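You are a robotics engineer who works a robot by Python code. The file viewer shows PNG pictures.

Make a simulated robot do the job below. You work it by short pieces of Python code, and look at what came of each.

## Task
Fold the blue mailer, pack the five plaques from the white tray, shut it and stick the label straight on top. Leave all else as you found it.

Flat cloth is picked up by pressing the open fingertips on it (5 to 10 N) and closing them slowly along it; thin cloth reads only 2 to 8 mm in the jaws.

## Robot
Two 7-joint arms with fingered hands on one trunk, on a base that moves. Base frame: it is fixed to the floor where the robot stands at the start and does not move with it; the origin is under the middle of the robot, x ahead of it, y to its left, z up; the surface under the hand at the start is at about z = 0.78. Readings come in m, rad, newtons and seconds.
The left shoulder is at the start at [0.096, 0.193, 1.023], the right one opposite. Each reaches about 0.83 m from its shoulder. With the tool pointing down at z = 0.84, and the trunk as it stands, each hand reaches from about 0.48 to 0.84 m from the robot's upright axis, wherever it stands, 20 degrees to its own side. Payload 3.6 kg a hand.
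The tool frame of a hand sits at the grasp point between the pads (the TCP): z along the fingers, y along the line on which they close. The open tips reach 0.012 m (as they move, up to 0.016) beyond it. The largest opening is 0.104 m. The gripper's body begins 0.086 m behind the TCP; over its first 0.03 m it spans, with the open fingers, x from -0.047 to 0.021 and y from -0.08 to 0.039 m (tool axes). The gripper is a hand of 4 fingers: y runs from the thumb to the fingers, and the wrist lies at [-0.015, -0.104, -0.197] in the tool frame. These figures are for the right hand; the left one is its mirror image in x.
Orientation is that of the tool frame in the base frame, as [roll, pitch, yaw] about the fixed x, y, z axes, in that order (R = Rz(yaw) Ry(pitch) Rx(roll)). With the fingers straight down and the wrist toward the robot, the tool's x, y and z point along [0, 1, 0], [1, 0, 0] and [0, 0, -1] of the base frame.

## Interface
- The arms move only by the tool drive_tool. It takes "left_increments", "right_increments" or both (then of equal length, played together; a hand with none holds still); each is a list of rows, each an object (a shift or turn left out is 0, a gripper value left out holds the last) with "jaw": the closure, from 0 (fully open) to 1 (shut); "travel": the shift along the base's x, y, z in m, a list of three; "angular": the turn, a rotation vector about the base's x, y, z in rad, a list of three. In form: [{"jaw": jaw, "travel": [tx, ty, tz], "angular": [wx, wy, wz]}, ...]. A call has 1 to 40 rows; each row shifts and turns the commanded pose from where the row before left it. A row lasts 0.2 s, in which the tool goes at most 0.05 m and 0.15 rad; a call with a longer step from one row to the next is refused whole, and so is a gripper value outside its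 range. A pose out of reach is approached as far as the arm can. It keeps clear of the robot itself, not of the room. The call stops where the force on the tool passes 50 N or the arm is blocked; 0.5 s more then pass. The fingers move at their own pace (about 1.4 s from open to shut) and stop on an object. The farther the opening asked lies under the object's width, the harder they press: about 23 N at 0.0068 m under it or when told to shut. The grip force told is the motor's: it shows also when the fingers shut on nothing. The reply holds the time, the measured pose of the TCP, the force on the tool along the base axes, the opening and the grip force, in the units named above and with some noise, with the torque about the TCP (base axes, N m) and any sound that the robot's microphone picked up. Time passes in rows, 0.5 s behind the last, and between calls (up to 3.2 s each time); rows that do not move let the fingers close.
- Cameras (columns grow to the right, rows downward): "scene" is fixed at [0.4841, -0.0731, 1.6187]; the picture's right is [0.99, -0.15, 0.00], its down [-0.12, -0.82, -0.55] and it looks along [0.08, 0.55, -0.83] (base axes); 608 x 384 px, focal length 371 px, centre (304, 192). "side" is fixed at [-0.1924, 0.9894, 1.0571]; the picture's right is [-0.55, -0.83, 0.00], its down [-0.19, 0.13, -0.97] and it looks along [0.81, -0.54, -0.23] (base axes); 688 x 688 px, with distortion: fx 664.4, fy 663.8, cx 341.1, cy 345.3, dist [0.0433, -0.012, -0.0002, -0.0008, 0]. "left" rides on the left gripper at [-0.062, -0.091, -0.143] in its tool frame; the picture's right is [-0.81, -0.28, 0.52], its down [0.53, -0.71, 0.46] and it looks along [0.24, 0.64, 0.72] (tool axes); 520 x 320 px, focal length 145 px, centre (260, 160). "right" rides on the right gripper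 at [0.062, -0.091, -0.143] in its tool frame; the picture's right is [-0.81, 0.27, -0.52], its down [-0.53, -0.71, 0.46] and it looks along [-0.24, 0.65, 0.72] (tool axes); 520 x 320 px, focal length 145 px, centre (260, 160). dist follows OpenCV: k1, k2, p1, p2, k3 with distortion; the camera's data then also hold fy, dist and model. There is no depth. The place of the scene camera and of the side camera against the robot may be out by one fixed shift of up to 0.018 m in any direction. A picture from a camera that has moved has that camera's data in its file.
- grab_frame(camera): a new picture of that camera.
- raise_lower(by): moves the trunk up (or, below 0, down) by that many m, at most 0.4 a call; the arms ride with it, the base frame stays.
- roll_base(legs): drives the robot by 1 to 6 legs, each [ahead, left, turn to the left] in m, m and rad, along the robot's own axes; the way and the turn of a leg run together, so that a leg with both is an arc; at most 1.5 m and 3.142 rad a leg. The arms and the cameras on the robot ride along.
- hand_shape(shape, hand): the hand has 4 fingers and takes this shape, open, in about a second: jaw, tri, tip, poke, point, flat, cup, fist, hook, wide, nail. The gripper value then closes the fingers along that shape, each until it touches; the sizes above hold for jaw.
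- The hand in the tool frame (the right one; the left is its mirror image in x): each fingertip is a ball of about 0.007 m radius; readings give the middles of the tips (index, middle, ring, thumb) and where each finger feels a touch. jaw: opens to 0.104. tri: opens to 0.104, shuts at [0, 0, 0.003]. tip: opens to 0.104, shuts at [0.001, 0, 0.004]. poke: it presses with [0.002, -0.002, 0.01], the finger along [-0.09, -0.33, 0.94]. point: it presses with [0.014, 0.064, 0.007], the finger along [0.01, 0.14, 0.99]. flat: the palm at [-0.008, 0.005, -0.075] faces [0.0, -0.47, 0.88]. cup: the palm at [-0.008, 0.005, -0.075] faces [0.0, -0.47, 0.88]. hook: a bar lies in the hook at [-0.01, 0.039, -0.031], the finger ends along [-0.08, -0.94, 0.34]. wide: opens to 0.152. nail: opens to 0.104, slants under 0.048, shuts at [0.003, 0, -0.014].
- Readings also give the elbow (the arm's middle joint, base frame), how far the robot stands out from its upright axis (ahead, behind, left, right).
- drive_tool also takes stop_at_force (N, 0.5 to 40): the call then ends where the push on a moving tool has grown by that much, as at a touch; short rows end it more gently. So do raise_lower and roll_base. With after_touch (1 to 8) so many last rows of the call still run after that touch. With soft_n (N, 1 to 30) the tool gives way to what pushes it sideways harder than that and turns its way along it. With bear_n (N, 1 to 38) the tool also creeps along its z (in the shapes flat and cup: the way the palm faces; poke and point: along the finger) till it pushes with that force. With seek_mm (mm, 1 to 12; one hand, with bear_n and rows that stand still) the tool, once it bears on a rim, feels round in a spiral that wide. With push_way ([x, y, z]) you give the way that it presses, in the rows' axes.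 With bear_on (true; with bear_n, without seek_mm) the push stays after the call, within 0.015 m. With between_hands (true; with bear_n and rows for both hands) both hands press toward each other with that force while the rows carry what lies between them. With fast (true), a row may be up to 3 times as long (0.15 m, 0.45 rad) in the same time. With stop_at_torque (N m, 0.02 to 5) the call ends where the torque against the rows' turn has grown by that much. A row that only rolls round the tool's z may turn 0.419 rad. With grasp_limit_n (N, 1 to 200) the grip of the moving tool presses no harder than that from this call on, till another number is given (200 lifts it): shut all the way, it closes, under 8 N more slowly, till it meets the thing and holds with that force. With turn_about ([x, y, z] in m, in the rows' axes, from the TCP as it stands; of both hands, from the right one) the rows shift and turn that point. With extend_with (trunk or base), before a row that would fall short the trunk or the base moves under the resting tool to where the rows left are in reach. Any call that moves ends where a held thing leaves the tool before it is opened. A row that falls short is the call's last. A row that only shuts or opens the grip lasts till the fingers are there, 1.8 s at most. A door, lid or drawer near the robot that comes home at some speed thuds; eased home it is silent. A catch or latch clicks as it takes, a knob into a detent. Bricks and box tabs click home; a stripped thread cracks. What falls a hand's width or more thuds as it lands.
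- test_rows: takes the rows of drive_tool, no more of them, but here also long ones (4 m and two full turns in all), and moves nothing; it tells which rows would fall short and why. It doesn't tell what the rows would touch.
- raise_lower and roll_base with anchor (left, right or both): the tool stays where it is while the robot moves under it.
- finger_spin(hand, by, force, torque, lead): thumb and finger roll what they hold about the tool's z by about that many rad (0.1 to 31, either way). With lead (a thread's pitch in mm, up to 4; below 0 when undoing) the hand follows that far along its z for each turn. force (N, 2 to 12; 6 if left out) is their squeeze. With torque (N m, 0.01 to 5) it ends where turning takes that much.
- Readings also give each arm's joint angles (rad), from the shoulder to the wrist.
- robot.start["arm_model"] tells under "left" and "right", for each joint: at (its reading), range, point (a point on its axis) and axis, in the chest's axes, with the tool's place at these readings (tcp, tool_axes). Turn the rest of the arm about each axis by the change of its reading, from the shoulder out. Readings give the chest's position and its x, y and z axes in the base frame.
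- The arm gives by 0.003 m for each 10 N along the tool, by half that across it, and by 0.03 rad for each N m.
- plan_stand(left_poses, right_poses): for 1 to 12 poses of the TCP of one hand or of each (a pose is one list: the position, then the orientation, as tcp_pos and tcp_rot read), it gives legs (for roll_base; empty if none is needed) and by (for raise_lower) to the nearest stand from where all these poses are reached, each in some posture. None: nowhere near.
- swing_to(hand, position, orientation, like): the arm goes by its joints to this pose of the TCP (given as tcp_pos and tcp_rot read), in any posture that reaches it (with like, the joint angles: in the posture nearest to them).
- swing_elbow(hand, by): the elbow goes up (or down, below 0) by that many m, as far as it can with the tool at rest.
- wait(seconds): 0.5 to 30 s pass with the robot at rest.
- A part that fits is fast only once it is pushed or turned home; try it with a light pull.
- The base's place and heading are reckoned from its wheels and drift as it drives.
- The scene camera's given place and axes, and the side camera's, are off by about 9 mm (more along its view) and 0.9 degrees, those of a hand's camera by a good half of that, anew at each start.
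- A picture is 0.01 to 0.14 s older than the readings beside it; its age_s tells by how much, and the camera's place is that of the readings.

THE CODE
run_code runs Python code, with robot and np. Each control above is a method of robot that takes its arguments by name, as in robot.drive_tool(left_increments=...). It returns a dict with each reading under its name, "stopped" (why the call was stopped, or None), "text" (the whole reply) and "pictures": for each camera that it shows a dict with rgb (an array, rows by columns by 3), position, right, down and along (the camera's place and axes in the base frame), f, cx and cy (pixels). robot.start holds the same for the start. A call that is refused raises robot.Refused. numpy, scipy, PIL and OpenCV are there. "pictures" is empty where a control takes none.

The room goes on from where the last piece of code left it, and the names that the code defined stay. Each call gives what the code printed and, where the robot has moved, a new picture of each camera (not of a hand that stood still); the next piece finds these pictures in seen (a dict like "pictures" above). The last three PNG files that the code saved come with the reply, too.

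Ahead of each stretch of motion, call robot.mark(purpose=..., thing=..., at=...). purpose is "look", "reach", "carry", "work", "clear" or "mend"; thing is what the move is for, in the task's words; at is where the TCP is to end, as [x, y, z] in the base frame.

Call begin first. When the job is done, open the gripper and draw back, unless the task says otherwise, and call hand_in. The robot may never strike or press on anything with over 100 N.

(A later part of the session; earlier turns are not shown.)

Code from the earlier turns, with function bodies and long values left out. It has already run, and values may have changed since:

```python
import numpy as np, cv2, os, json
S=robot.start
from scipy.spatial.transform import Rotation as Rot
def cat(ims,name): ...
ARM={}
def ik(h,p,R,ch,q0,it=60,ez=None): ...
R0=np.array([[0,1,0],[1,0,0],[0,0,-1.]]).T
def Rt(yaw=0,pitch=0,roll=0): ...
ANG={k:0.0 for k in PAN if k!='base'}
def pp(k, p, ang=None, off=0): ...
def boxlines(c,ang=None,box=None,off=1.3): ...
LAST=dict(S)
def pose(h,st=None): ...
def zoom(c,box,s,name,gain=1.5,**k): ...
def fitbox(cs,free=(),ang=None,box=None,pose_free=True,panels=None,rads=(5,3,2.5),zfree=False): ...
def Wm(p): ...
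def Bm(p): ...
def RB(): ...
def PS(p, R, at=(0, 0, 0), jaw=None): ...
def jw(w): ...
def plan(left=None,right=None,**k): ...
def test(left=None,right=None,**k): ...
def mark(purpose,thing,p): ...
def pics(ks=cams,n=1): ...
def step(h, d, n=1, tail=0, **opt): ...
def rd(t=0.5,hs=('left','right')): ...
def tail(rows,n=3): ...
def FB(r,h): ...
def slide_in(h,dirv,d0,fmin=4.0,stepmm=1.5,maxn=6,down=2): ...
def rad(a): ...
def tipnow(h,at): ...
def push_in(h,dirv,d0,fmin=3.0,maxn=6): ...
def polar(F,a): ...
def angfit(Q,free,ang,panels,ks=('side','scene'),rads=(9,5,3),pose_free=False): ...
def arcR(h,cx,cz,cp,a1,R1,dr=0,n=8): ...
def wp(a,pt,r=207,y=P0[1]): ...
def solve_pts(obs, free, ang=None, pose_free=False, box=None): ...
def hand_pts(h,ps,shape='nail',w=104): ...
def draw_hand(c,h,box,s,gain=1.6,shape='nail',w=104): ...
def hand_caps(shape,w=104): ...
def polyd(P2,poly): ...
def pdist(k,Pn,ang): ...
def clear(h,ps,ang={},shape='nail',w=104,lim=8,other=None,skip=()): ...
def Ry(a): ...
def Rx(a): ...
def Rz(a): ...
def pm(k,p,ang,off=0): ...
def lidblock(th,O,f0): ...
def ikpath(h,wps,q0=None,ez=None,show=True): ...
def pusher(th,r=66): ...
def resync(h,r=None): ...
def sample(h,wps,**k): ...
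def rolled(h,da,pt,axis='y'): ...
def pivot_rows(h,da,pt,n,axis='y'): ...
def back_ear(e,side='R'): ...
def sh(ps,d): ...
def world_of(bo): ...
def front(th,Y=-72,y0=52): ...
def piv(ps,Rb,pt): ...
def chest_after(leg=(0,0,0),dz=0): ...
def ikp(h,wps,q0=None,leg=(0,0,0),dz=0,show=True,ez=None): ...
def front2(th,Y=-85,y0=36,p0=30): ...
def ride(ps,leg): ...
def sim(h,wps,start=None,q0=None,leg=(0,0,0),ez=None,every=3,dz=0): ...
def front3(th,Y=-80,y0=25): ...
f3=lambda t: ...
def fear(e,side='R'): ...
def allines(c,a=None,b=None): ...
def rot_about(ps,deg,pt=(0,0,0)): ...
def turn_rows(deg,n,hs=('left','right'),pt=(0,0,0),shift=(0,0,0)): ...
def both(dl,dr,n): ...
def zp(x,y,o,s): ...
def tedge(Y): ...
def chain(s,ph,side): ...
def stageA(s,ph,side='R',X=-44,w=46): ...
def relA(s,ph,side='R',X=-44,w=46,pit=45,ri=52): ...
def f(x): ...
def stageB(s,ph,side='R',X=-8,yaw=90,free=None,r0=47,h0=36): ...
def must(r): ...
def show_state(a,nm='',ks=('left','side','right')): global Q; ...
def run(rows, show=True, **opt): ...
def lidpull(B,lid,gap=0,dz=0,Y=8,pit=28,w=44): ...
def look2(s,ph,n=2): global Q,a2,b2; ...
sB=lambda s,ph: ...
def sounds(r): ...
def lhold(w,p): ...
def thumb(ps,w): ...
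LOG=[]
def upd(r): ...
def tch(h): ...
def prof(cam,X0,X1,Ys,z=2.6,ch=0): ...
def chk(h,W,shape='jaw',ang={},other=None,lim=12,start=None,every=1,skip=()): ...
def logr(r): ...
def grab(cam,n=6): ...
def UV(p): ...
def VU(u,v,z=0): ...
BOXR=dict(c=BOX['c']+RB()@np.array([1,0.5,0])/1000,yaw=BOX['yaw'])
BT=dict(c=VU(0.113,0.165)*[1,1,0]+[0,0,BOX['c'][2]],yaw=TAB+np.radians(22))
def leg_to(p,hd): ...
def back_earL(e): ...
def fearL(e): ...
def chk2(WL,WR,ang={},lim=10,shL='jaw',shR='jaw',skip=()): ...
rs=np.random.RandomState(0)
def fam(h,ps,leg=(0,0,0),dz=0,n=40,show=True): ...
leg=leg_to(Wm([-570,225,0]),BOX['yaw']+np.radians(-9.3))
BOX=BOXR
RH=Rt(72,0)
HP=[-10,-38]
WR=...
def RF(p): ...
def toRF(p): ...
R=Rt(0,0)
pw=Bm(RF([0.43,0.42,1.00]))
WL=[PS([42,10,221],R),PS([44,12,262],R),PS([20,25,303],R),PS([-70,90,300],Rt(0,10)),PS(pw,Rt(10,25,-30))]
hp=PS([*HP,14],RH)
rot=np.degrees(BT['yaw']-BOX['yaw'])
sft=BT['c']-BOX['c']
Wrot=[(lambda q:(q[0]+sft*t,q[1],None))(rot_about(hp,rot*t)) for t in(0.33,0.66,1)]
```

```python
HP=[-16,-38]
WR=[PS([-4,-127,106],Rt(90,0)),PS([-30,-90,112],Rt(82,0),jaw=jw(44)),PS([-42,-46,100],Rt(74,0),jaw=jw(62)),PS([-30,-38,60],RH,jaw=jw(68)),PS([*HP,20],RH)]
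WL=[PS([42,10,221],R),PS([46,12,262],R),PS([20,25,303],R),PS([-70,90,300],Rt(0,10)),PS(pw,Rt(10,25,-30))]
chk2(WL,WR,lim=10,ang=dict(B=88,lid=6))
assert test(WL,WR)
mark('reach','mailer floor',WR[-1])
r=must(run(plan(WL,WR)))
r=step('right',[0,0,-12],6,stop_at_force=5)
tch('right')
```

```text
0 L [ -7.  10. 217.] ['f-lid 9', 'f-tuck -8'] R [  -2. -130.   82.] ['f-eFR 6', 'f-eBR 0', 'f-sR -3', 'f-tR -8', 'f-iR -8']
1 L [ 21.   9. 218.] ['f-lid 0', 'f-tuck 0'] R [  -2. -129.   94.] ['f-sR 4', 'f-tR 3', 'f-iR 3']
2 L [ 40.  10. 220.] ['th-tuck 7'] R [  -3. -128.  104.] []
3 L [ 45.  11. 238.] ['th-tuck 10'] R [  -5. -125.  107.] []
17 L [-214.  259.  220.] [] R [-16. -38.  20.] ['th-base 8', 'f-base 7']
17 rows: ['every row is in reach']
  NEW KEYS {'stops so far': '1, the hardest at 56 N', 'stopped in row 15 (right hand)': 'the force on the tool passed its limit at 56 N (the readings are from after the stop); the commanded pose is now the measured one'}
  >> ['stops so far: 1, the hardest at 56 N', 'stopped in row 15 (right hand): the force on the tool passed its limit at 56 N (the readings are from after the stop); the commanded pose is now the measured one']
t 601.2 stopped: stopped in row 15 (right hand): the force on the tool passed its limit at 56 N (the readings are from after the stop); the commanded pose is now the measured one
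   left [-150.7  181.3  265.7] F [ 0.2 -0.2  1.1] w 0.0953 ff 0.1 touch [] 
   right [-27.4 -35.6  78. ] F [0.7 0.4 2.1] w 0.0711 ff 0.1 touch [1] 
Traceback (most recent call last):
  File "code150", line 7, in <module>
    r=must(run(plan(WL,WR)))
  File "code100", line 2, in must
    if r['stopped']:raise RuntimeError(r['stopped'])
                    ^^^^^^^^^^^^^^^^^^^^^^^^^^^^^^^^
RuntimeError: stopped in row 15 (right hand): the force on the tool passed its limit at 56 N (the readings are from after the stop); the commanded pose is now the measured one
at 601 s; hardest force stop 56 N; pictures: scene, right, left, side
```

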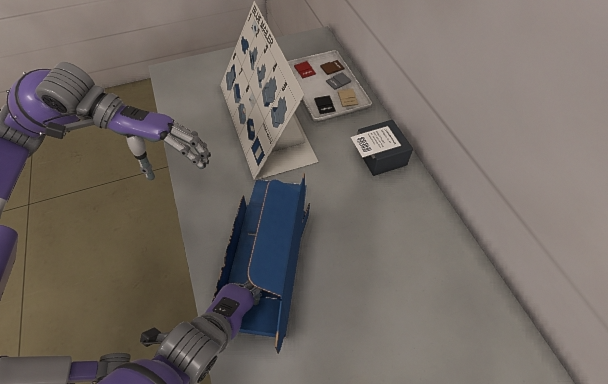

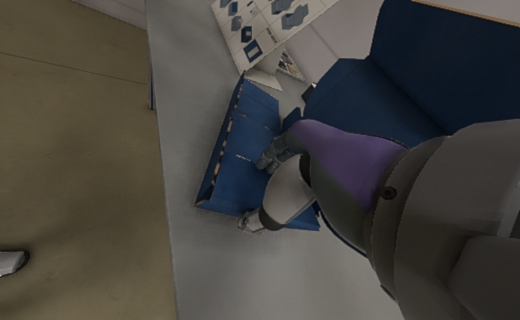

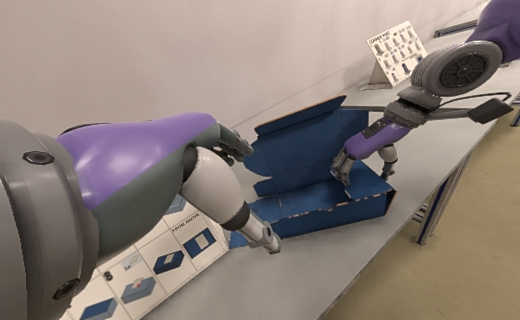

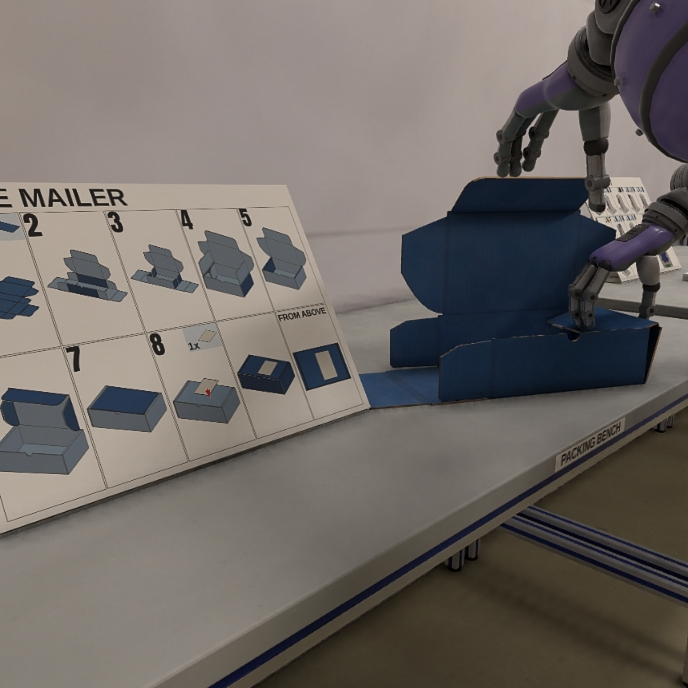

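```python
print(LOG[-1])
tch('right')
P=pics(n=8)
zoom(P['left'],(220,80,420,260),5,'a.png',2.0)
zoom(P['right'],(180,50,380,260),5,'b.png',2.2)
cat([zoom(P['side'],(520,260,688,400),4,None,2.5),zoom(P['scene'],(200,160,330,360),3,None,1.8)],'c.png')
```

```text
time_s: 601.2
left_tcp_pos: [0.2939, 0.3885, 1.0457]
left_tcp_rot: [2.796, 0.271, 1.341]
left_force: [0.2, -0.2, 1.1]
left_moment: [-0.03, 0.03, 0.02]
left_gripper_width: 0.0953
left_finger_force: 0.1
left_shape: jaw
left_fingertips: [[-0.0063, 0.0584, 0.0018], [0.0112, 0.059, 0.0038], [0.0279, 0.0601, 0.0002], [0.0002, -0.0588, 0.0021]]
left_joint angles: [0.042, 1.48, 1.246, 2.051, 1.705, -1.164, 0.44]
left_elbow: [-0.0707, 0.5748, 1.0177]
right_tcp_pos: [0.3696, 0.1508, 0.858]
right_tcp_rot: [3.093, -0.005, 2.638]
right_force: [0.8, 0.2, 2.1]
right_moment: [0.11, -0.07, 0.0]
right_gripper_width: 0.0711
right_finger_force: 0.1
right_shape: jaw
right_fingertips: [[0.0042, 0.0403, 0.0047], [-0.0117, 0.0474, 0.0055], [-0.0277, 0.0389, -0.0001], [-0.0005, -0.0398, 0.0031]]
right_touch: [-, [-0.0172, 0.0482, 0.0136], -, -]
right_joint angles: [2.777, 0.129, -2.295, 1.539, -0.696, 0.375, 2.878]
right_elbow: [0.159, -0.1556, 1.1748]
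left joints allow a turn about the tool's z of: [2.967, -3.142]
right joints allow a turn about the tool's z of: [0.175, -1.222]
trunk travel left (down, up): [-0.252, 0.284]
robot x, y, heading: [-0.2005, 0.0778, -0.047]
stands out: [0.625, 0.291, 0.567, 0.283]
chest position: [-0.1183, 0.0702, 1.0368]
chest axes: [[0.8002, -0.0402, -0.5984], [0.0509, 0.9987, 0.001], [0.5976, -0.0313, 0.8012]]
stops so far: 1, the hardest at 56 N
stopped in row 15 (right hand): the force on the tool passed its limit at 56 N (the readings are from after the stop); the commanded pose is now the measured one
right tips [array([-19.7,   4.4,  75.3]), array([-2.4,  6.6, 74.7]), array([10.4, -6.5, 79.8]), array([-38.5, -73.6,  72.9])] touch [None, array([ 3.2,  6.1, 66.6]), None, None]
at 613 s; pictures: a.png, b.png, c.png
```

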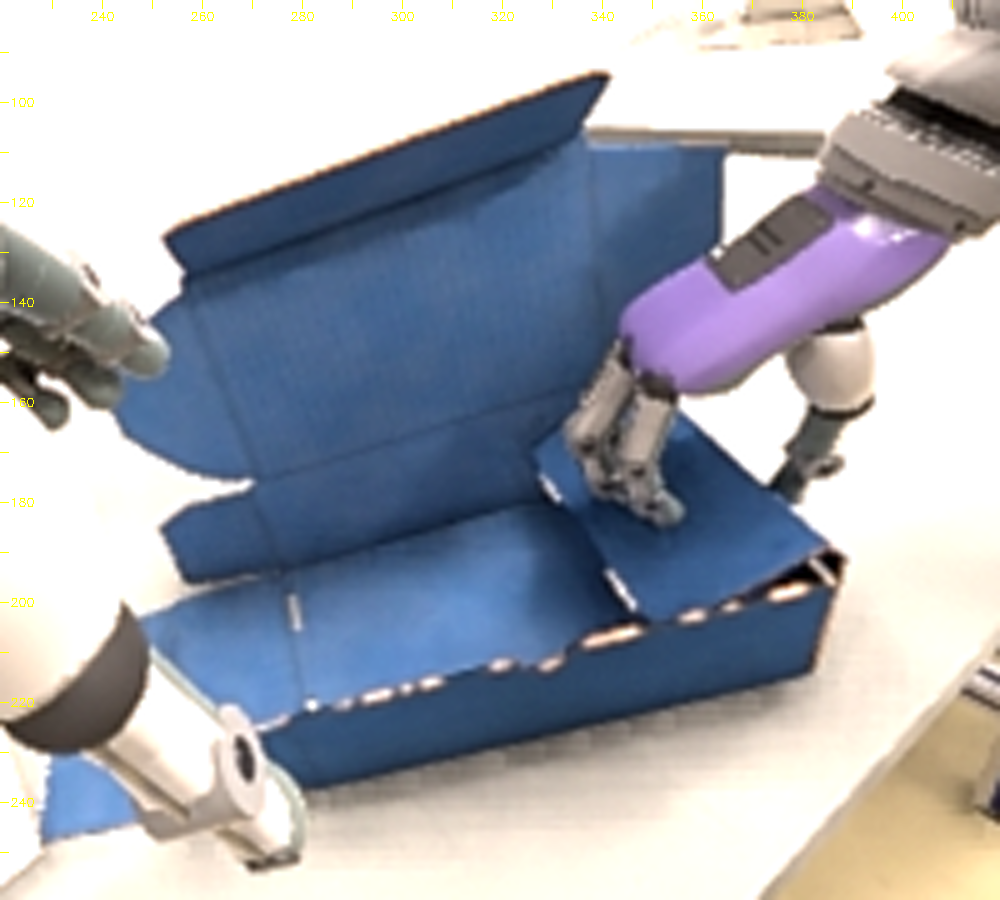

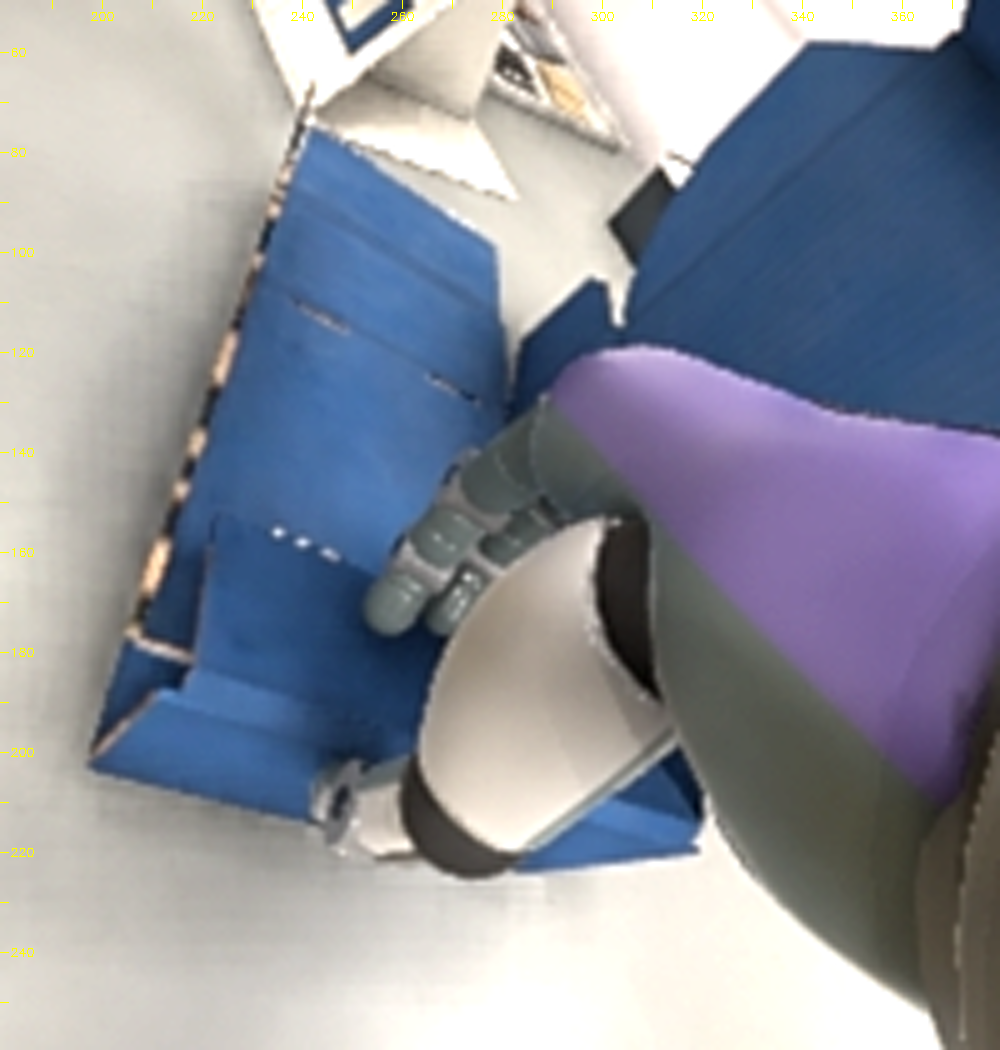

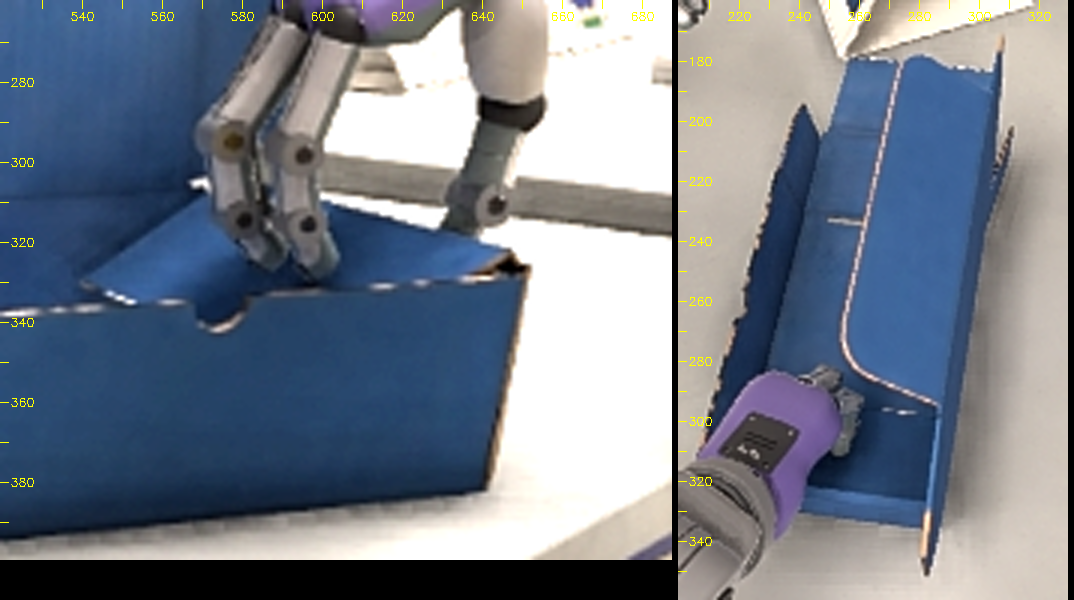

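```python
cl,cr=P['left'],P['right']
BOX=dict(c=BOX['c']+RB()@np.array([0.008,0.06,0]),yaw=BOX['yaw'])
obs=[(cl,'F',[-153,-116.5],(388,192)),(cl,'base',[-77,-119.5],(382,214)),(cl,'base',[54,114.5],(278.1,198.1)),(cl,'base',[26,114.5],(278.9,205.5)),(cl,'F',[-143,0],(329.5,213)),
(cl,'iR',[54,-281.5],(328.1,174.9)),(cl,'iR',[26,-281.5],(331.5,180.1)),(cl,'iR',[-26,-281.5],(340.9,193.5)),(cl,'iR',[-54,-281.5],(346.9,201.5)),
(cr,'base',[-77,-120],(197.5,203.1)),(cr,'sR',[-77,-198],(211.5,187.9)),(cr,'base',[77,-120],(319.5,219.5)),(cr,'sR',[77,-198],(320.1,213.1)),(cr,'F',[-153,-116.5],(205.5,176.9)),(cr,'iR',[-70,-280],(222.5,152.5)),
(cr,'base',[-54,114],(238.5,110.1)),(cr,'base',[-26,114],(249.5,115.5)),(cr,'base',[26,114],(265.1,124.9)),(cr,'base',[54,114],(275.1,129.5)),
(cl,'lid',[303,-109.5],(336,106)),(cl,'lid',[303,109.5],(256.5,134.5)),(cl,'B',[155,109.5],(270,175)),(cl,'tuck',[374,-92],(341,94))]
a,b=solve_pts(obs,['F','sR','iR','B','lid','tuck'],ang=dict(sR=95,tR=55,iR=55),pose_free=True)
cat([zoom(cl,(220,80,420,260),3,None,2.0,lines=allines(cl,a,b)),zoom(cr,(180,50,380,260),3,None,2.0,lines=allines(cr,a,b))],'a.png')
zoom(cr,(190,165,240,215),16,'b.png',2.5)
zoom(cl,(360,175,400,215),20,'c.png',2.5)
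```

```text
{'F': 79.2, 'sR': 87.0, 'iR': 70.6, 'B': 83.3, 'lid': 8.7, 'tuck': 50.4} [-2.4 12.  -2.5] res [ -0.3   3.1  -1.   -2.3  -0.2   0.7   0.4  -0.    0.9   0.2  -1.6  -0.6  -0.6   0.1  -0.4  -0.4  -0.2  -0.1   3.7   1.1   7.1  -0.4 -33.5   2.8   1.3   2.3   1.1   1.6   2.4   2.4  -0.3   0.5  -1.1
   0.4   0.7   0.1  -0.7  -0.   -0.1   0.2  -2.2   2.1   0.9   0.5  -1.3   0.6]
at 613 s; pictures: a.png, b.png, c.png
```

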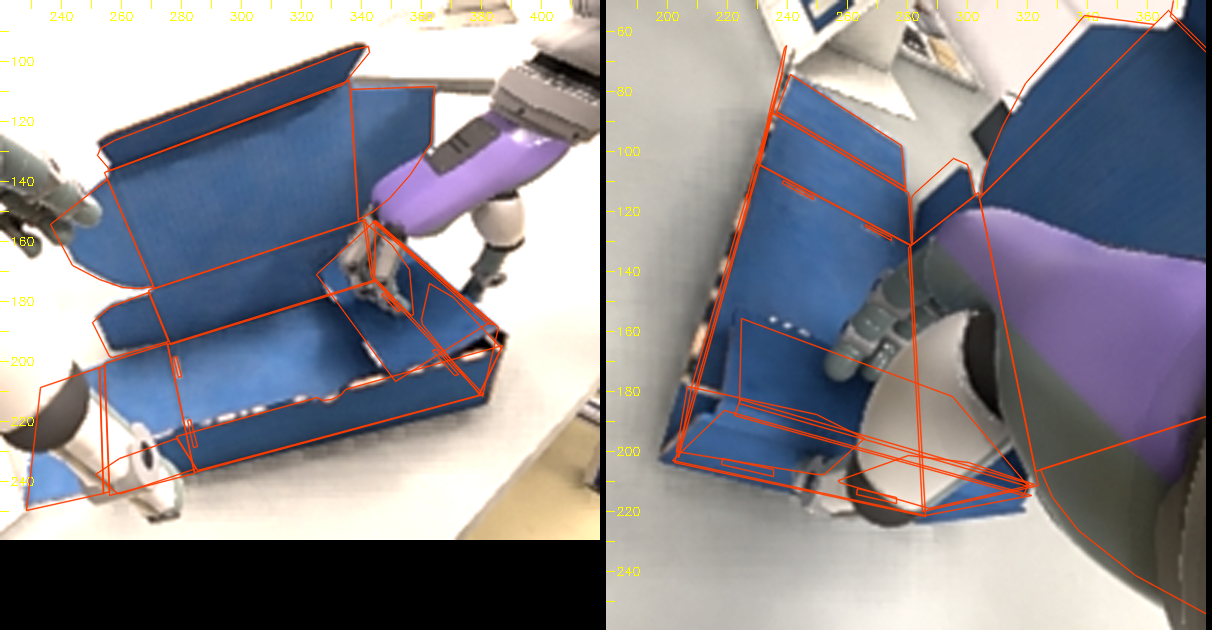

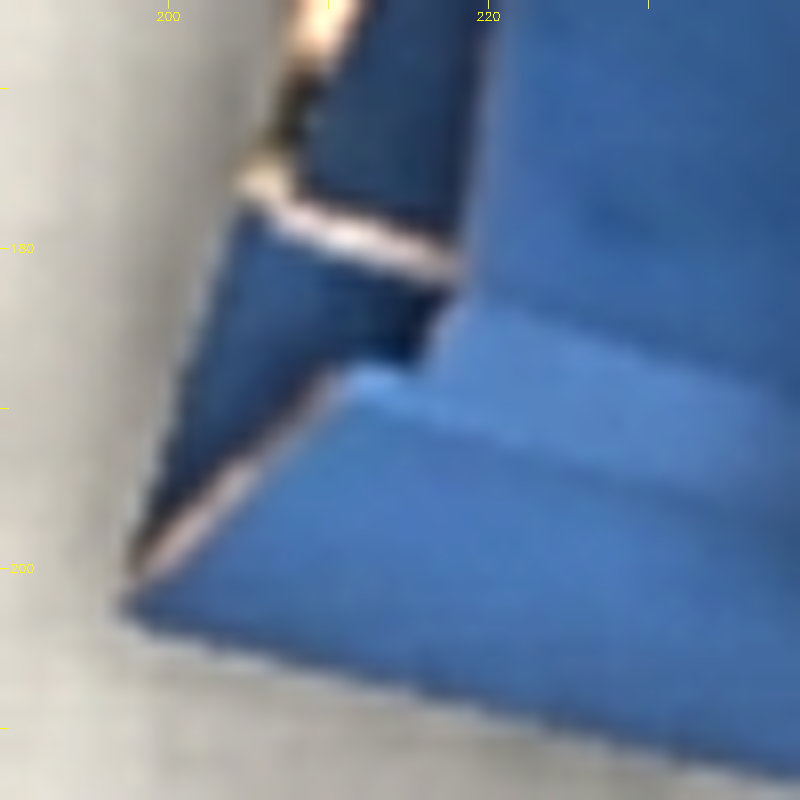

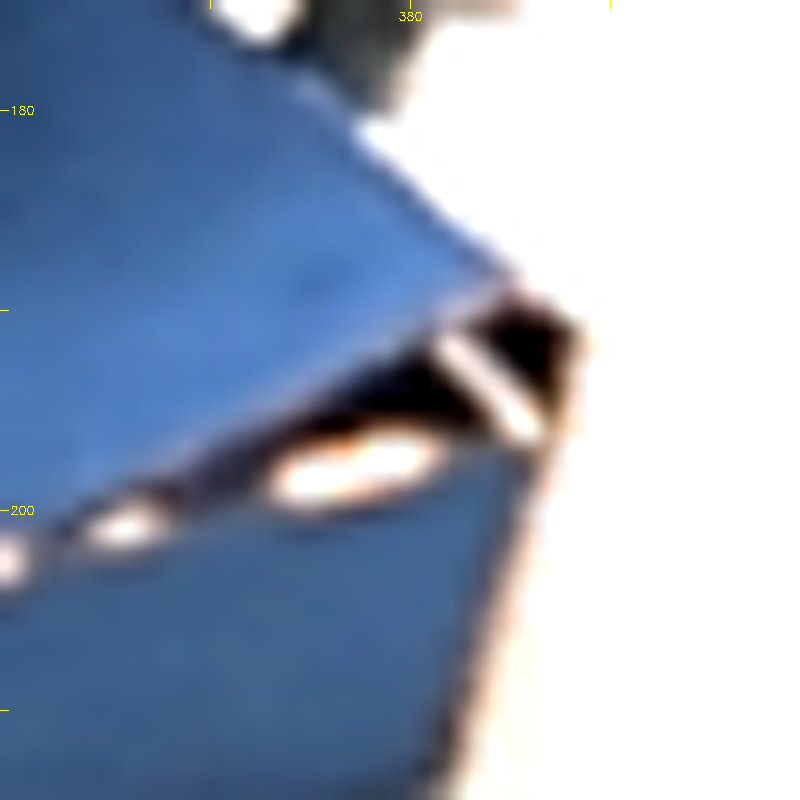

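```python
obs=[(cl,'F',[-153,-116.5],(386,196)),(cl,'sR',[-77,-198],(388.3,191.5)),(cl,'base',[-77,-119.5],(382,214)),(cl,'base',[54,114.5],(278.1,198.1)),(cl,'base',[26,114.5],(278.9,205.5)),(cl,'F',[-143,0],(329.5,213)),
(cl,'iR',[54,-281.5],(328.1,174.9)),(cl,'iR',[26,-281.5],(331.5,180.1)),(cl,'iR',[-26,-281.5],(340.9,193.5)),(cl,'iR',[-54,-281.5],(346.9,201.5)),(cl,'iR',[-73,-204],(385,188.8)),
(cr,'base',[-77,-120],(197.5,202.5)),(cr,'sR',[-77,-198],(211,188)),(cr,'sR',[77,-198],(319.5,219)),(cr,'F',[-153,-116.5],(205.5,176.5)),(cr,'iR',[-70,-280],(222.5,152.5)),(cr,'iR',[-73,-204],(218.5,182.5)),
(cr,'base',[-54,114],(238.5,110.1)),(cr,'base',[-26,114],(249.5,115.5)),(cr,'base',[26,114],(265.1,124.9)),(cr,'base',[54,114],(275.1,129.5)),
(cl,'lid',[303,-109.5],(336,106)),(cl,'lid',[303,109.5],(256.5,134.5)),(cl,'B',[155,109.5],(270,175)),(cl,'tuck',[374,-92],(341,94))]
a,b=solve_pts(obs,['F','sR','tR','iR','B','lid','tuck'],ang=dict(sR=85,tR=55,iR=55),pose_free=True)
cat([zoom(cl,(220,80,420,260),3,None,2.0,lines=allines(cl,a,b)),zoom(cr,(180,50,380,260),3,None,2.0,lines=allines(cr,a,b))],'a.png')
a2,b2=fitbox([P['side'],P['scene']],free=['B','lid','tuck','wL','eBL','F','sR'],ang=a,box=b,panels=['B','wL','eBL','eFL','F','sL','iL','lid','tuck','sR'],pose_free=True,rads=(8,5,3))
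cat([zoom(P['side'],(340,160,688,420),2,None,1.8,lines=boxlines(P['side'],a2,b2)),zoom(P['scene'],(200,160,330,360),3,None,1.5,lines=boxlines(P['scene'],a2,b2))],'b.png')
BOX=b;ANG.update({k:float(v) for k,v in a.items()});print(ANG);tch('right');print(Bm(pose('right')[0]),Bm(pose('left')[0]),UV(BOX['c']+[0,0,.78]),np.degrees(BOX['yaw']))
print(UV(pp('iL',[[70,283],[-70,283]])))
```

```text
{'F': 82.5, 'sR': 84.4, 'tR': 71.2, 'iR': 53.4, 'B': 82.3, 'lid': 7.7, 'tuck': 52.7} [-5.  12.4 -4. ] res [ 1.2 -0.2  1.1 -1.   0.1  0.   0.2  0.5  0.7 -0.3 -0.4 -0.1 -0.4 -0.6  0.4  0.2  0.3  0.1  0.3  0.6  0.1  0.2 -0.2 -0.6  1.3 -0.6 -0.5 -0.1  0.4 -0.5  0.5 -0.2 -0.3  0.3 -0.   0.3 -0.9  0.4  0.9
  0.4 -0.5  0.5  0.8 -0.2 -1.3  0.8  1.6 -0.  -1.1  0.4]
fit n [108, 102] rms 0.82 dxy,yaw,z [ 1.28  0.43 -0.3   0.  ] {'B': np.float64(85.3), 'lid': np.float64(3.9), 'tuck': np.float64(49.0), 'wL': np.float64(1.8), 'eBL': np.float64(-3.3), 'F': np.float64(83.5), 'sR': np.float64(82.2)}
{'F': 82.47733386432537, 'B': 82.29531289982322, 'lid': 7.695645249515953, 'tuck': 52.706492202341956, 'eFL': -3.0, 'eBL': -2.0, 'wL': 1.8275404856992976, 'sL': 0.0, 'tL': 0.0, 'iL': 0.0, 'eFR': 90.0, 'eBR': 90.0, 'wR': 2.9950775393816347, 'sR': 84.44711371305048, 'tR': 71.23263798617758, 'iR': 53.38432472725112}
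right tips [array([-15.4, -68. ,  75.3]), array([  1.7, -64.6,  74.7]), array([ 15.4, -76.7,  79.8]), array([ -28.7, -147.1,   72.9])] touch [None, array([  7.3, -64.6,  66.6]), None, None]
[ -20.30405325 -108.41075793   77.97080197] [-158.58950676   99.21610292  265.67080197] [0.15830984 0.23653843 0.00001159] -15.999708493081087
[[-0.17754061  0.33720018  0.00128239]
 [-0.31488011  0.36436378  0.00128239]]
at 613 s; pictures: a.png, b.png
```

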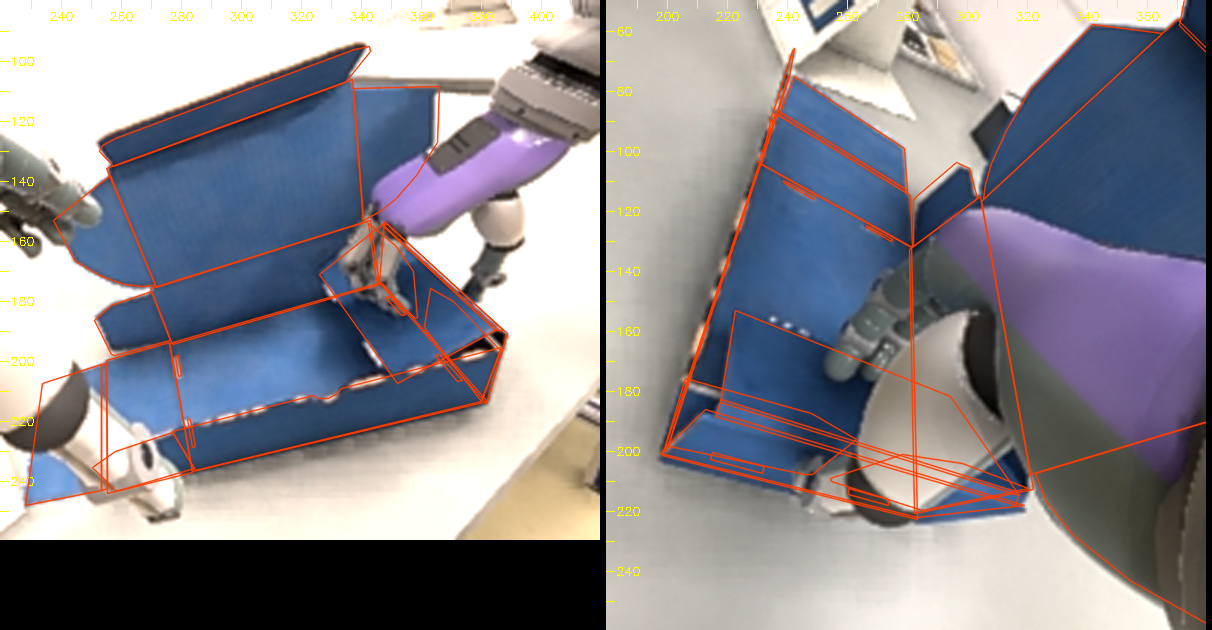

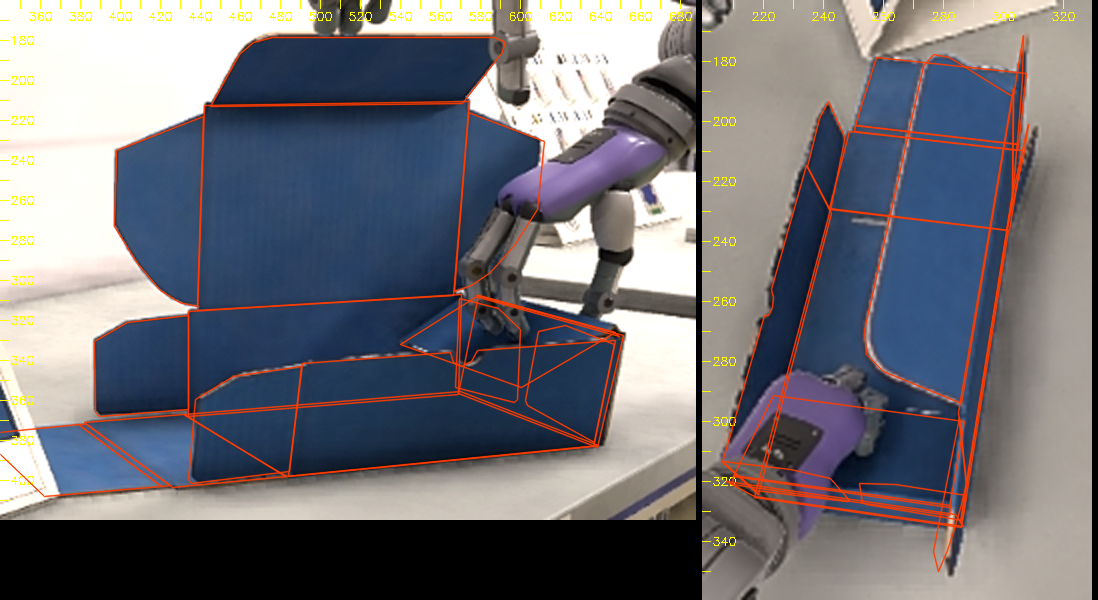

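```python
ANG.update(F=83,B=84,lid=5.5,tuck=50,tR=66,iR=55,sR=84)
resync('right');resync('left')
for s,ph in((84,120),(87,105),(87,120),(87,140),(88,160),(89,175)):
    ps,ang,f,w,pit=stageB(s,ph,'R',h0=38);print(s,ph,Bm(ps[0]).round(1),f.round(1),round(w,1),round(pit,1),clear('right',ps,ang,shape='jaw',w=w,lim=5))
ps,ang,f,w,pit=stageB(87,106,'R',h0=38)
WR=[PS([-15,-108,82],Rt(84,10),jaw=jw(70)),ps]
chk('right',WR,ang=chain(86,110,'R'),lim=4)
print(pm('tuck',[[374,0],[303,0]],{}))
R=Rt(0,0)
WL=[PS([-70,40,300],R,jaw=jw(104)),PS([20,-15,298],R),PS([46,-20,255],R),PS([46,-20,219],R)]
chk2(WL,WR,lim=10,ang=chain(86,110,'R'),skip=('iR','sR','tR'))
print(test(WL+[PS([-10,-20,217],R)],WR))
```

```text
84 120 [  -8.  -107.1   59. ] [ -8.  -79.   72.6] 48.0 32.2 ['th-sR -0', 'f-iR 0']
87 105 [  -8.  -103.3   63.9] [ -8.  -73.   82.4] 56.7 37.1 ['th-sR -0', 'f-iR 0']
87 120 [  -8.  -104.2   58.4] [ -8.  -75.5  70.5] 47.8 29.3 ['th-eFR 5', 'th-sR -0', 'f-iR 0']
87 140 [  -8.  -107.3   52. ] [ -8.  -83.   56.7] 35.1 19.0 ['th-eFR 5', 'th-sR -1', 'f-iR 0']
88 160 [  -8.  -111.5   47.3] [ -8.  -93.3  46.4] 21.7 8.0 ['th-eFR 4', 'th-sR -1', 'f-iR 0']
89 175 [  -8.  -115.2   45.4] [  -8.  -102.4   41.8] 11.6 -0.4 ['th-eFR 3', 'th-sR -1', 'th-tR 3', 'f-iR 0']
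   0 [ -20. -108.   77.] ['f-iR -1']
   1 [ -18. -108.   80.] ['f-iR 3']
   7 [  -8. -104.   68.] ['th-sR 2']
   8 [  -8. -103.   64.] ['th-sR -1', 'f-iR 3']
[[ 31.56045229   0.         273.97240578]
 [ 85.54927585   0.         227.86159435]]
10 L [ 45. -20. 264.] [] R [  -8. -105.   70.] ['th-eFR 9']
11 L [ 46. -20. 240.] [] R [  -8. -104.   67.] ['th-eFR 7']
12 L [ 46. -20. 219.] ['f-lid 8', 'f-tuck 8'] R [  -8. -103.   64.] ['th-eFR 5']
14 rows: ['every row is in reach']
True
at 615 s; pictures: scene, right, side
```

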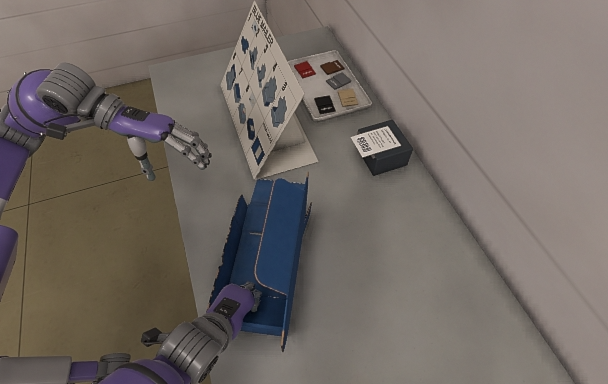

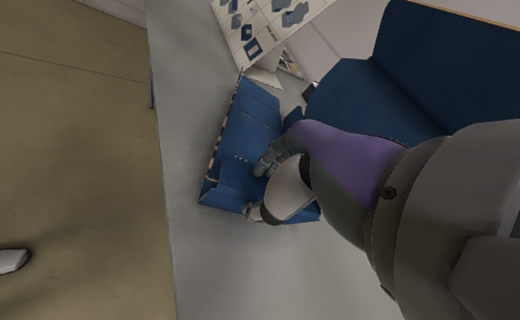

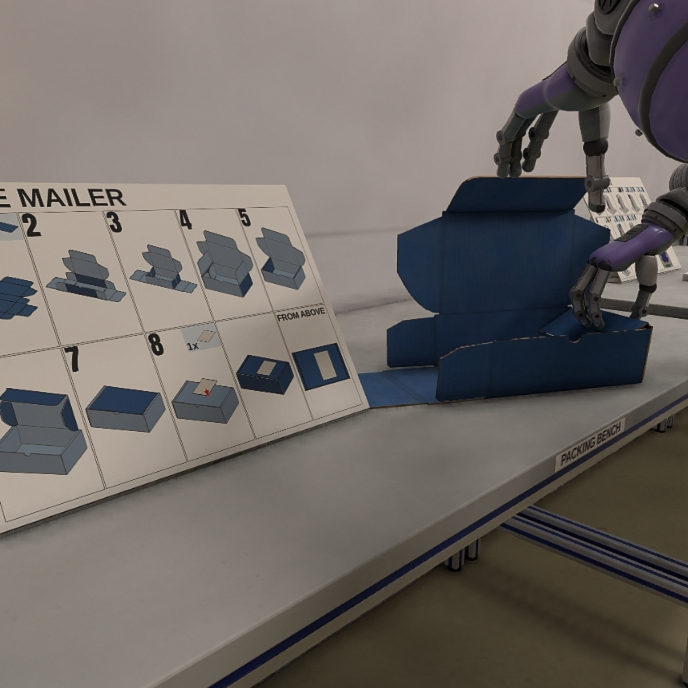

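```python
mark('mend','mailer right wall',WR[-1])
r=must(run(tail(plan(WL,WR),1),stop_at_force=8))
tch('right')
P=pics(['left','right'],4)
cat([zoom(P['left'],(200,100,460,300),3,None,2.0,lines=allines(P['left'],chain(87,106,'R'))),zoom(P['right'],(160,80,360,280),3,None,2.0,lines=allines(P['right'],chain(87,106,'R')))],'a.png')
```

```text
NEW KEYS {'stops so far': '1, the hardest at 56 N'}
  !! left off its command by [-4.6  0.8  4.2]
  >> ['stops so far: 1, the hardest at 56 N']
t 629.7 stopped: None
   left [ 41.4 -19.2 223.2] F [ 0.2 -0.9 -0.1] w 0.0953 ff 0.1 touch [] 
   right [ -10.5 -103.5   63.7] F [-0.7  0.9  3.5] w 0.0561 ff 0.0 touch [0, 1, 2, 3] 
right tips [array([-17.4, -72.9,  81. ]), array([  0.7, -72.3,  80.8]), array([ 17.7, -77.7,  80.9]), array([ -12. , -132.4,   39.7])] touch [array([-16.1, -74.8,  73.5]), array([  1.8, -72.5,  75.2]), array([ 17. , -78.7,  75.1]), array([ -11.8, -124.8,   41.3])]
at 632 s; pictures: scene, right, left, side, a.png
```

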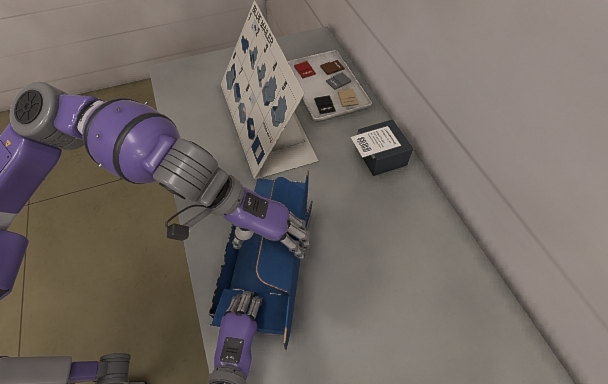

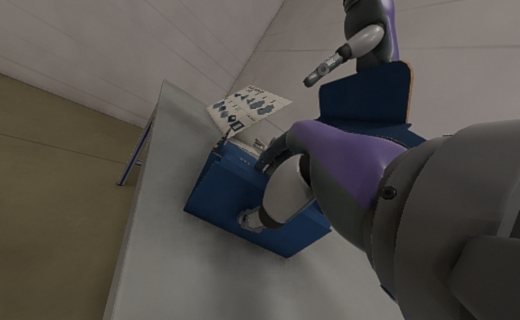

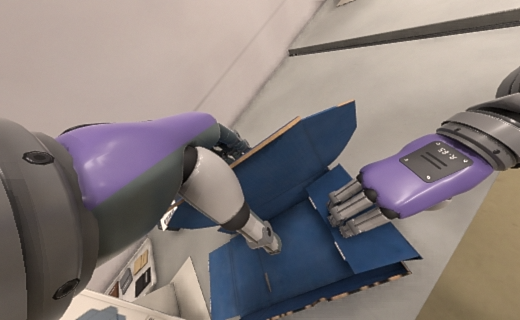

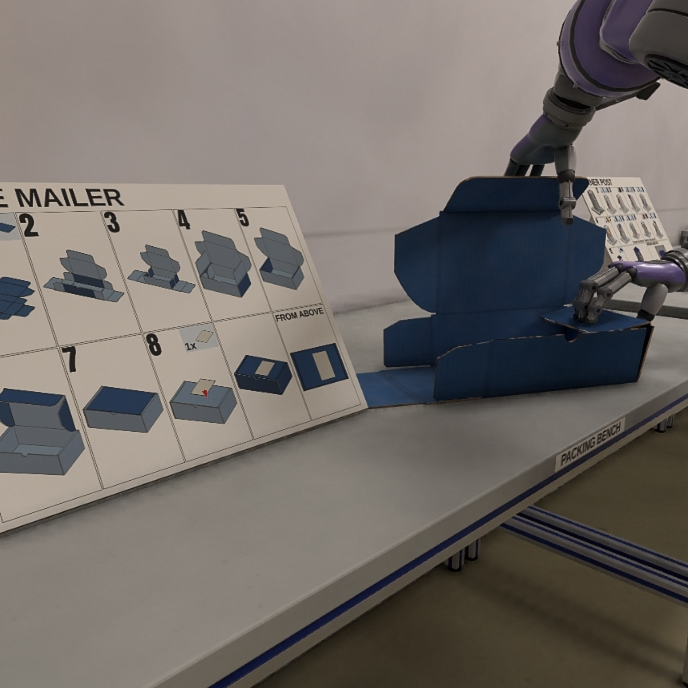

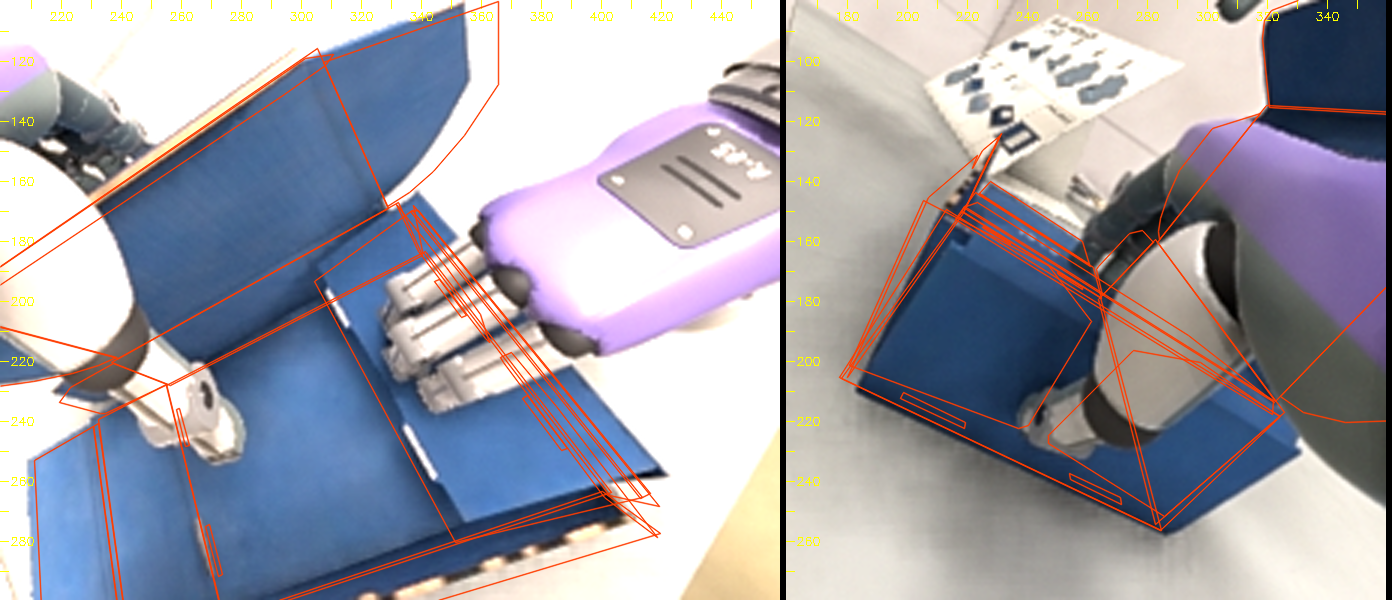

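```python
cl,cr=P['left'],P['right']
zoom(cl,(200,150,440,320),5,'a.png',2.0);zoom(cr,(170,130,350,270),6,'b.png',2.5)
```

```text
at 632 s; pictures: a.png, b.png
```

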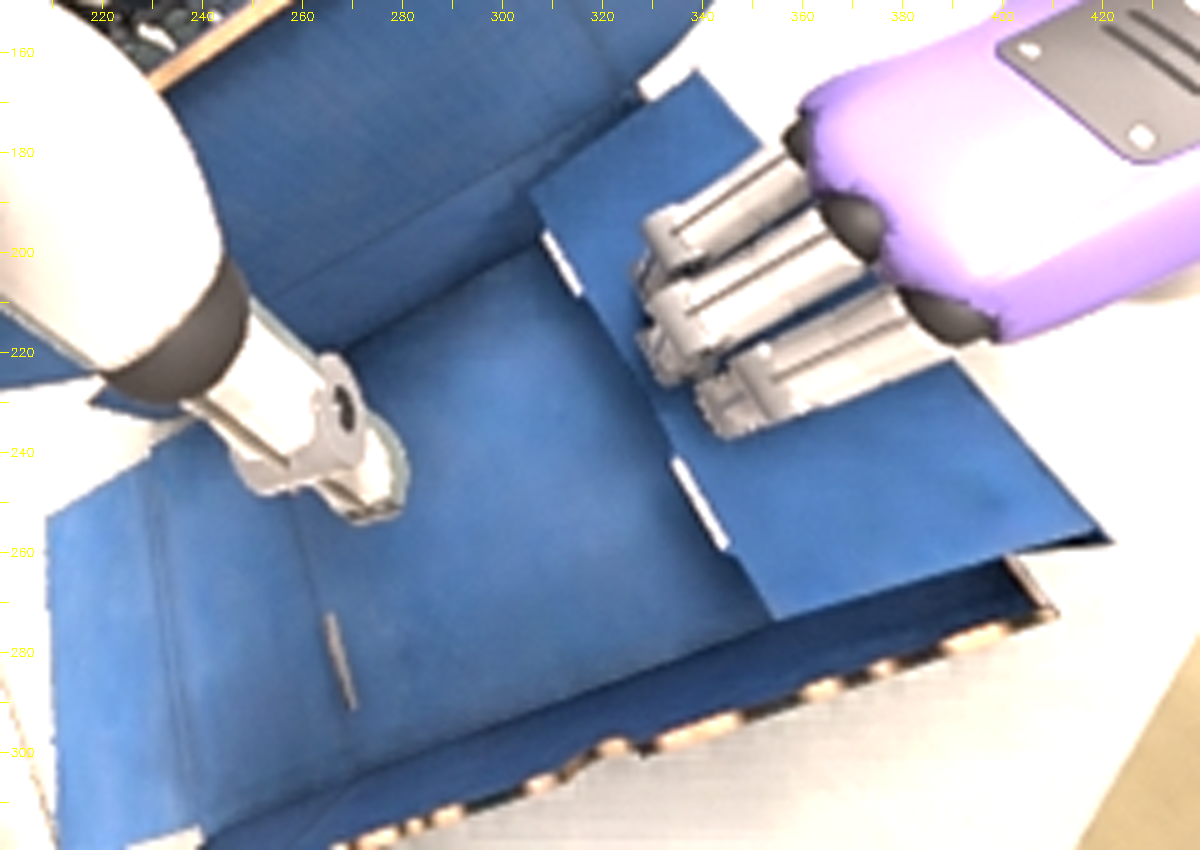

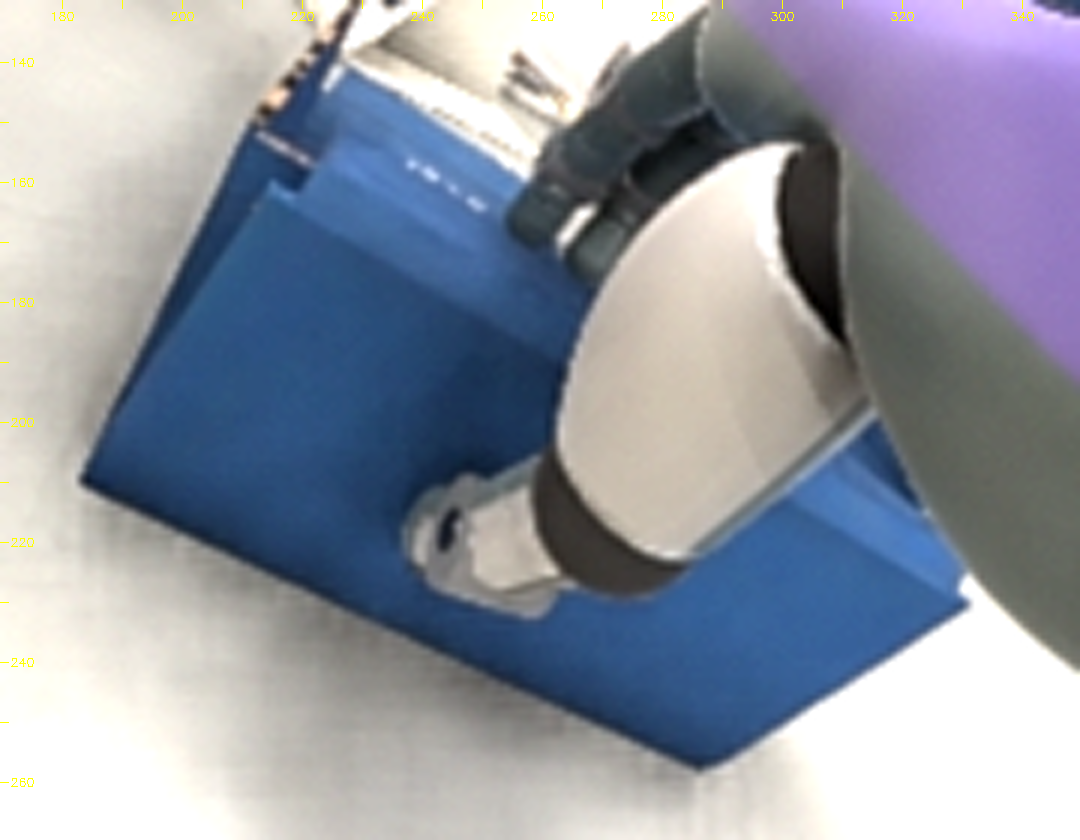

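```python
obs=[(cl,'base',[-26,114.5],(265.5,272.5)),(cl,'base',[-54,114.5],(269.8,291)),(cl,'iR',[70,-280],(305,187)),(cl,'iR',[-70,-280],(354.5,273)),(cl,'iR',[73,-204],(338.5,163.5)),(cl,'iR',[-73,-204],(418.5,255)),
(cl,'sR',[-77,-198],(421,257.5)),(cl,'F',[-153,-116.5],(410,272)),(cl,'B',[155,-109.5],(326.5,166)),(cl,'iL',[70,280],(209,253)),
(cr,'base',[-77,-120.5],(183,210)),(cr,'base',[77,-120.5],(286.5,257.5)),(cr,'sR',[-77,-198],(215,160.5)),(cr,'sR',[77,-198],(330,230)),(cr,'F',[-153,-116.5],(212,151.5))]
a,b=solve_pts(obs,['F','sR','tR','iR','B'],ang=dict(sR=82,tR=55,iR=55),pose_free=True)
BOX=b;ANG.update({k:float(v) for k,v in a.items()});tch('right');print(Bm(pose('right')[0]),Bm(pose('left')[0]),np.degrees(BOX['yaw']))
print(Rot.from_matrix(RB().T@pose('right')[1]@R0.T).as_euler('xyz',degrees=True))
```

```text
{'F': 83.5, 'sR': 77.2, 'tR': 46.6, 'iR': 62.1, 'B': 85.0} [6.7 2.1 0.7] res [ 1.4  0.1  1.2 -2.1 -0.1  0.2  0.1  0.2  0.9  0.4 -0.3 -0.6  2.5 -0.4  1.3 -0.9 -1.9  1.5  1.1 -0.4  0.7 -2.   1.3 -1.   1.5 -1.7  2.  -2.2  1.6 -3. ]
right tips [array([-24.2, -76.5,  81. ]), array([ -6. , -76.1,  80.8]), array([ 10.9, -81.7,  80.9]), array([ -19.5, -136. ,   39.7])] touch [array([-22.9, -78.4,  73.5]), array([ -5. , -76.3,  75.2]), array([ 10.1, -82.6,  75.1]), array([ -19.1, -128.4,   41.3])]
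[ -17.56965326 -107.1473452    63.67080197] [ 35.26985733 -23.47843747 223.17080197] -15.3474714132034
[ -0.         -35.55733985  89.04151348]
at 632 s; pictures: none, as the robot has not moved
```

```python
resync('left')
mark('mend','mailer back wall',sh(pose('left'),[-48,0,-6]))
r=must(step('left',[-48,0,-7],7,tail=1))
tch('right')
P=pics(['side','scene','left'],3)
a2,b2=fitbox([P['side'],P['scene']],free=['B','lid','tuck','wL','eBL','F'],ang=dict(B=89,lid=14),panels=['B','wL','eBL','eFL','F','sL','iL','lid'],pose_free=True,rads=(8,5,3))
cat([zoom(P['side'],(340,160,688,420),2,None,1.8,lines=boxlines(P['side'],a2,b2)),zoom(P['scene'],(200,160,330,360),3,None,1.5,lines=boxlines(P['scene'],a2,b2))],'b.png')
```

```text
NEW KEYS {'stops so far': '1, the hardest at 56 N'}
  >> ['stops so far: 1, the hardest at 56 N']
t 634.9 stopped: None
   left [-12.5 -24.8 213.9] F [ 1.  -0.5  0.8] w 0.0963 ff 0.1 touch [0] 
   right [ -17.7 -107.3   63.6] F [ 0.4 -1.   2.9] w 0.0551 ff 0.1 touch [0, 1, 2, 3] 
right tips [array([-23.4, -77. ,  80. ]), array([ -6.1, -76.3,  80.7]), array([ 11. , -82.6,  81.7]), array([ -17.5, -135. ,   40.2])] touch [array([-23.1, -78. ,  74.7]), array([ -5.7, -78.2,  74.9]), array([ 10.3, -84.7,  75.5]), array([ -19.1, -128.5,   41.5])]
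fit n [61, 81] rms 0.96 dxy,yaw,z [ 0.12 -1.35 -0.08  0.  ] {'B': np.float64(89.7), 'lid': np.float64(17.6), 'tuck': np.float64(50.0), 'wL': np.float64(3.7), 'eBL': np.float64(-5.5), 'F': np.float64(83.3)}
at 638 s; pictures: scene, left, side, b.png
```

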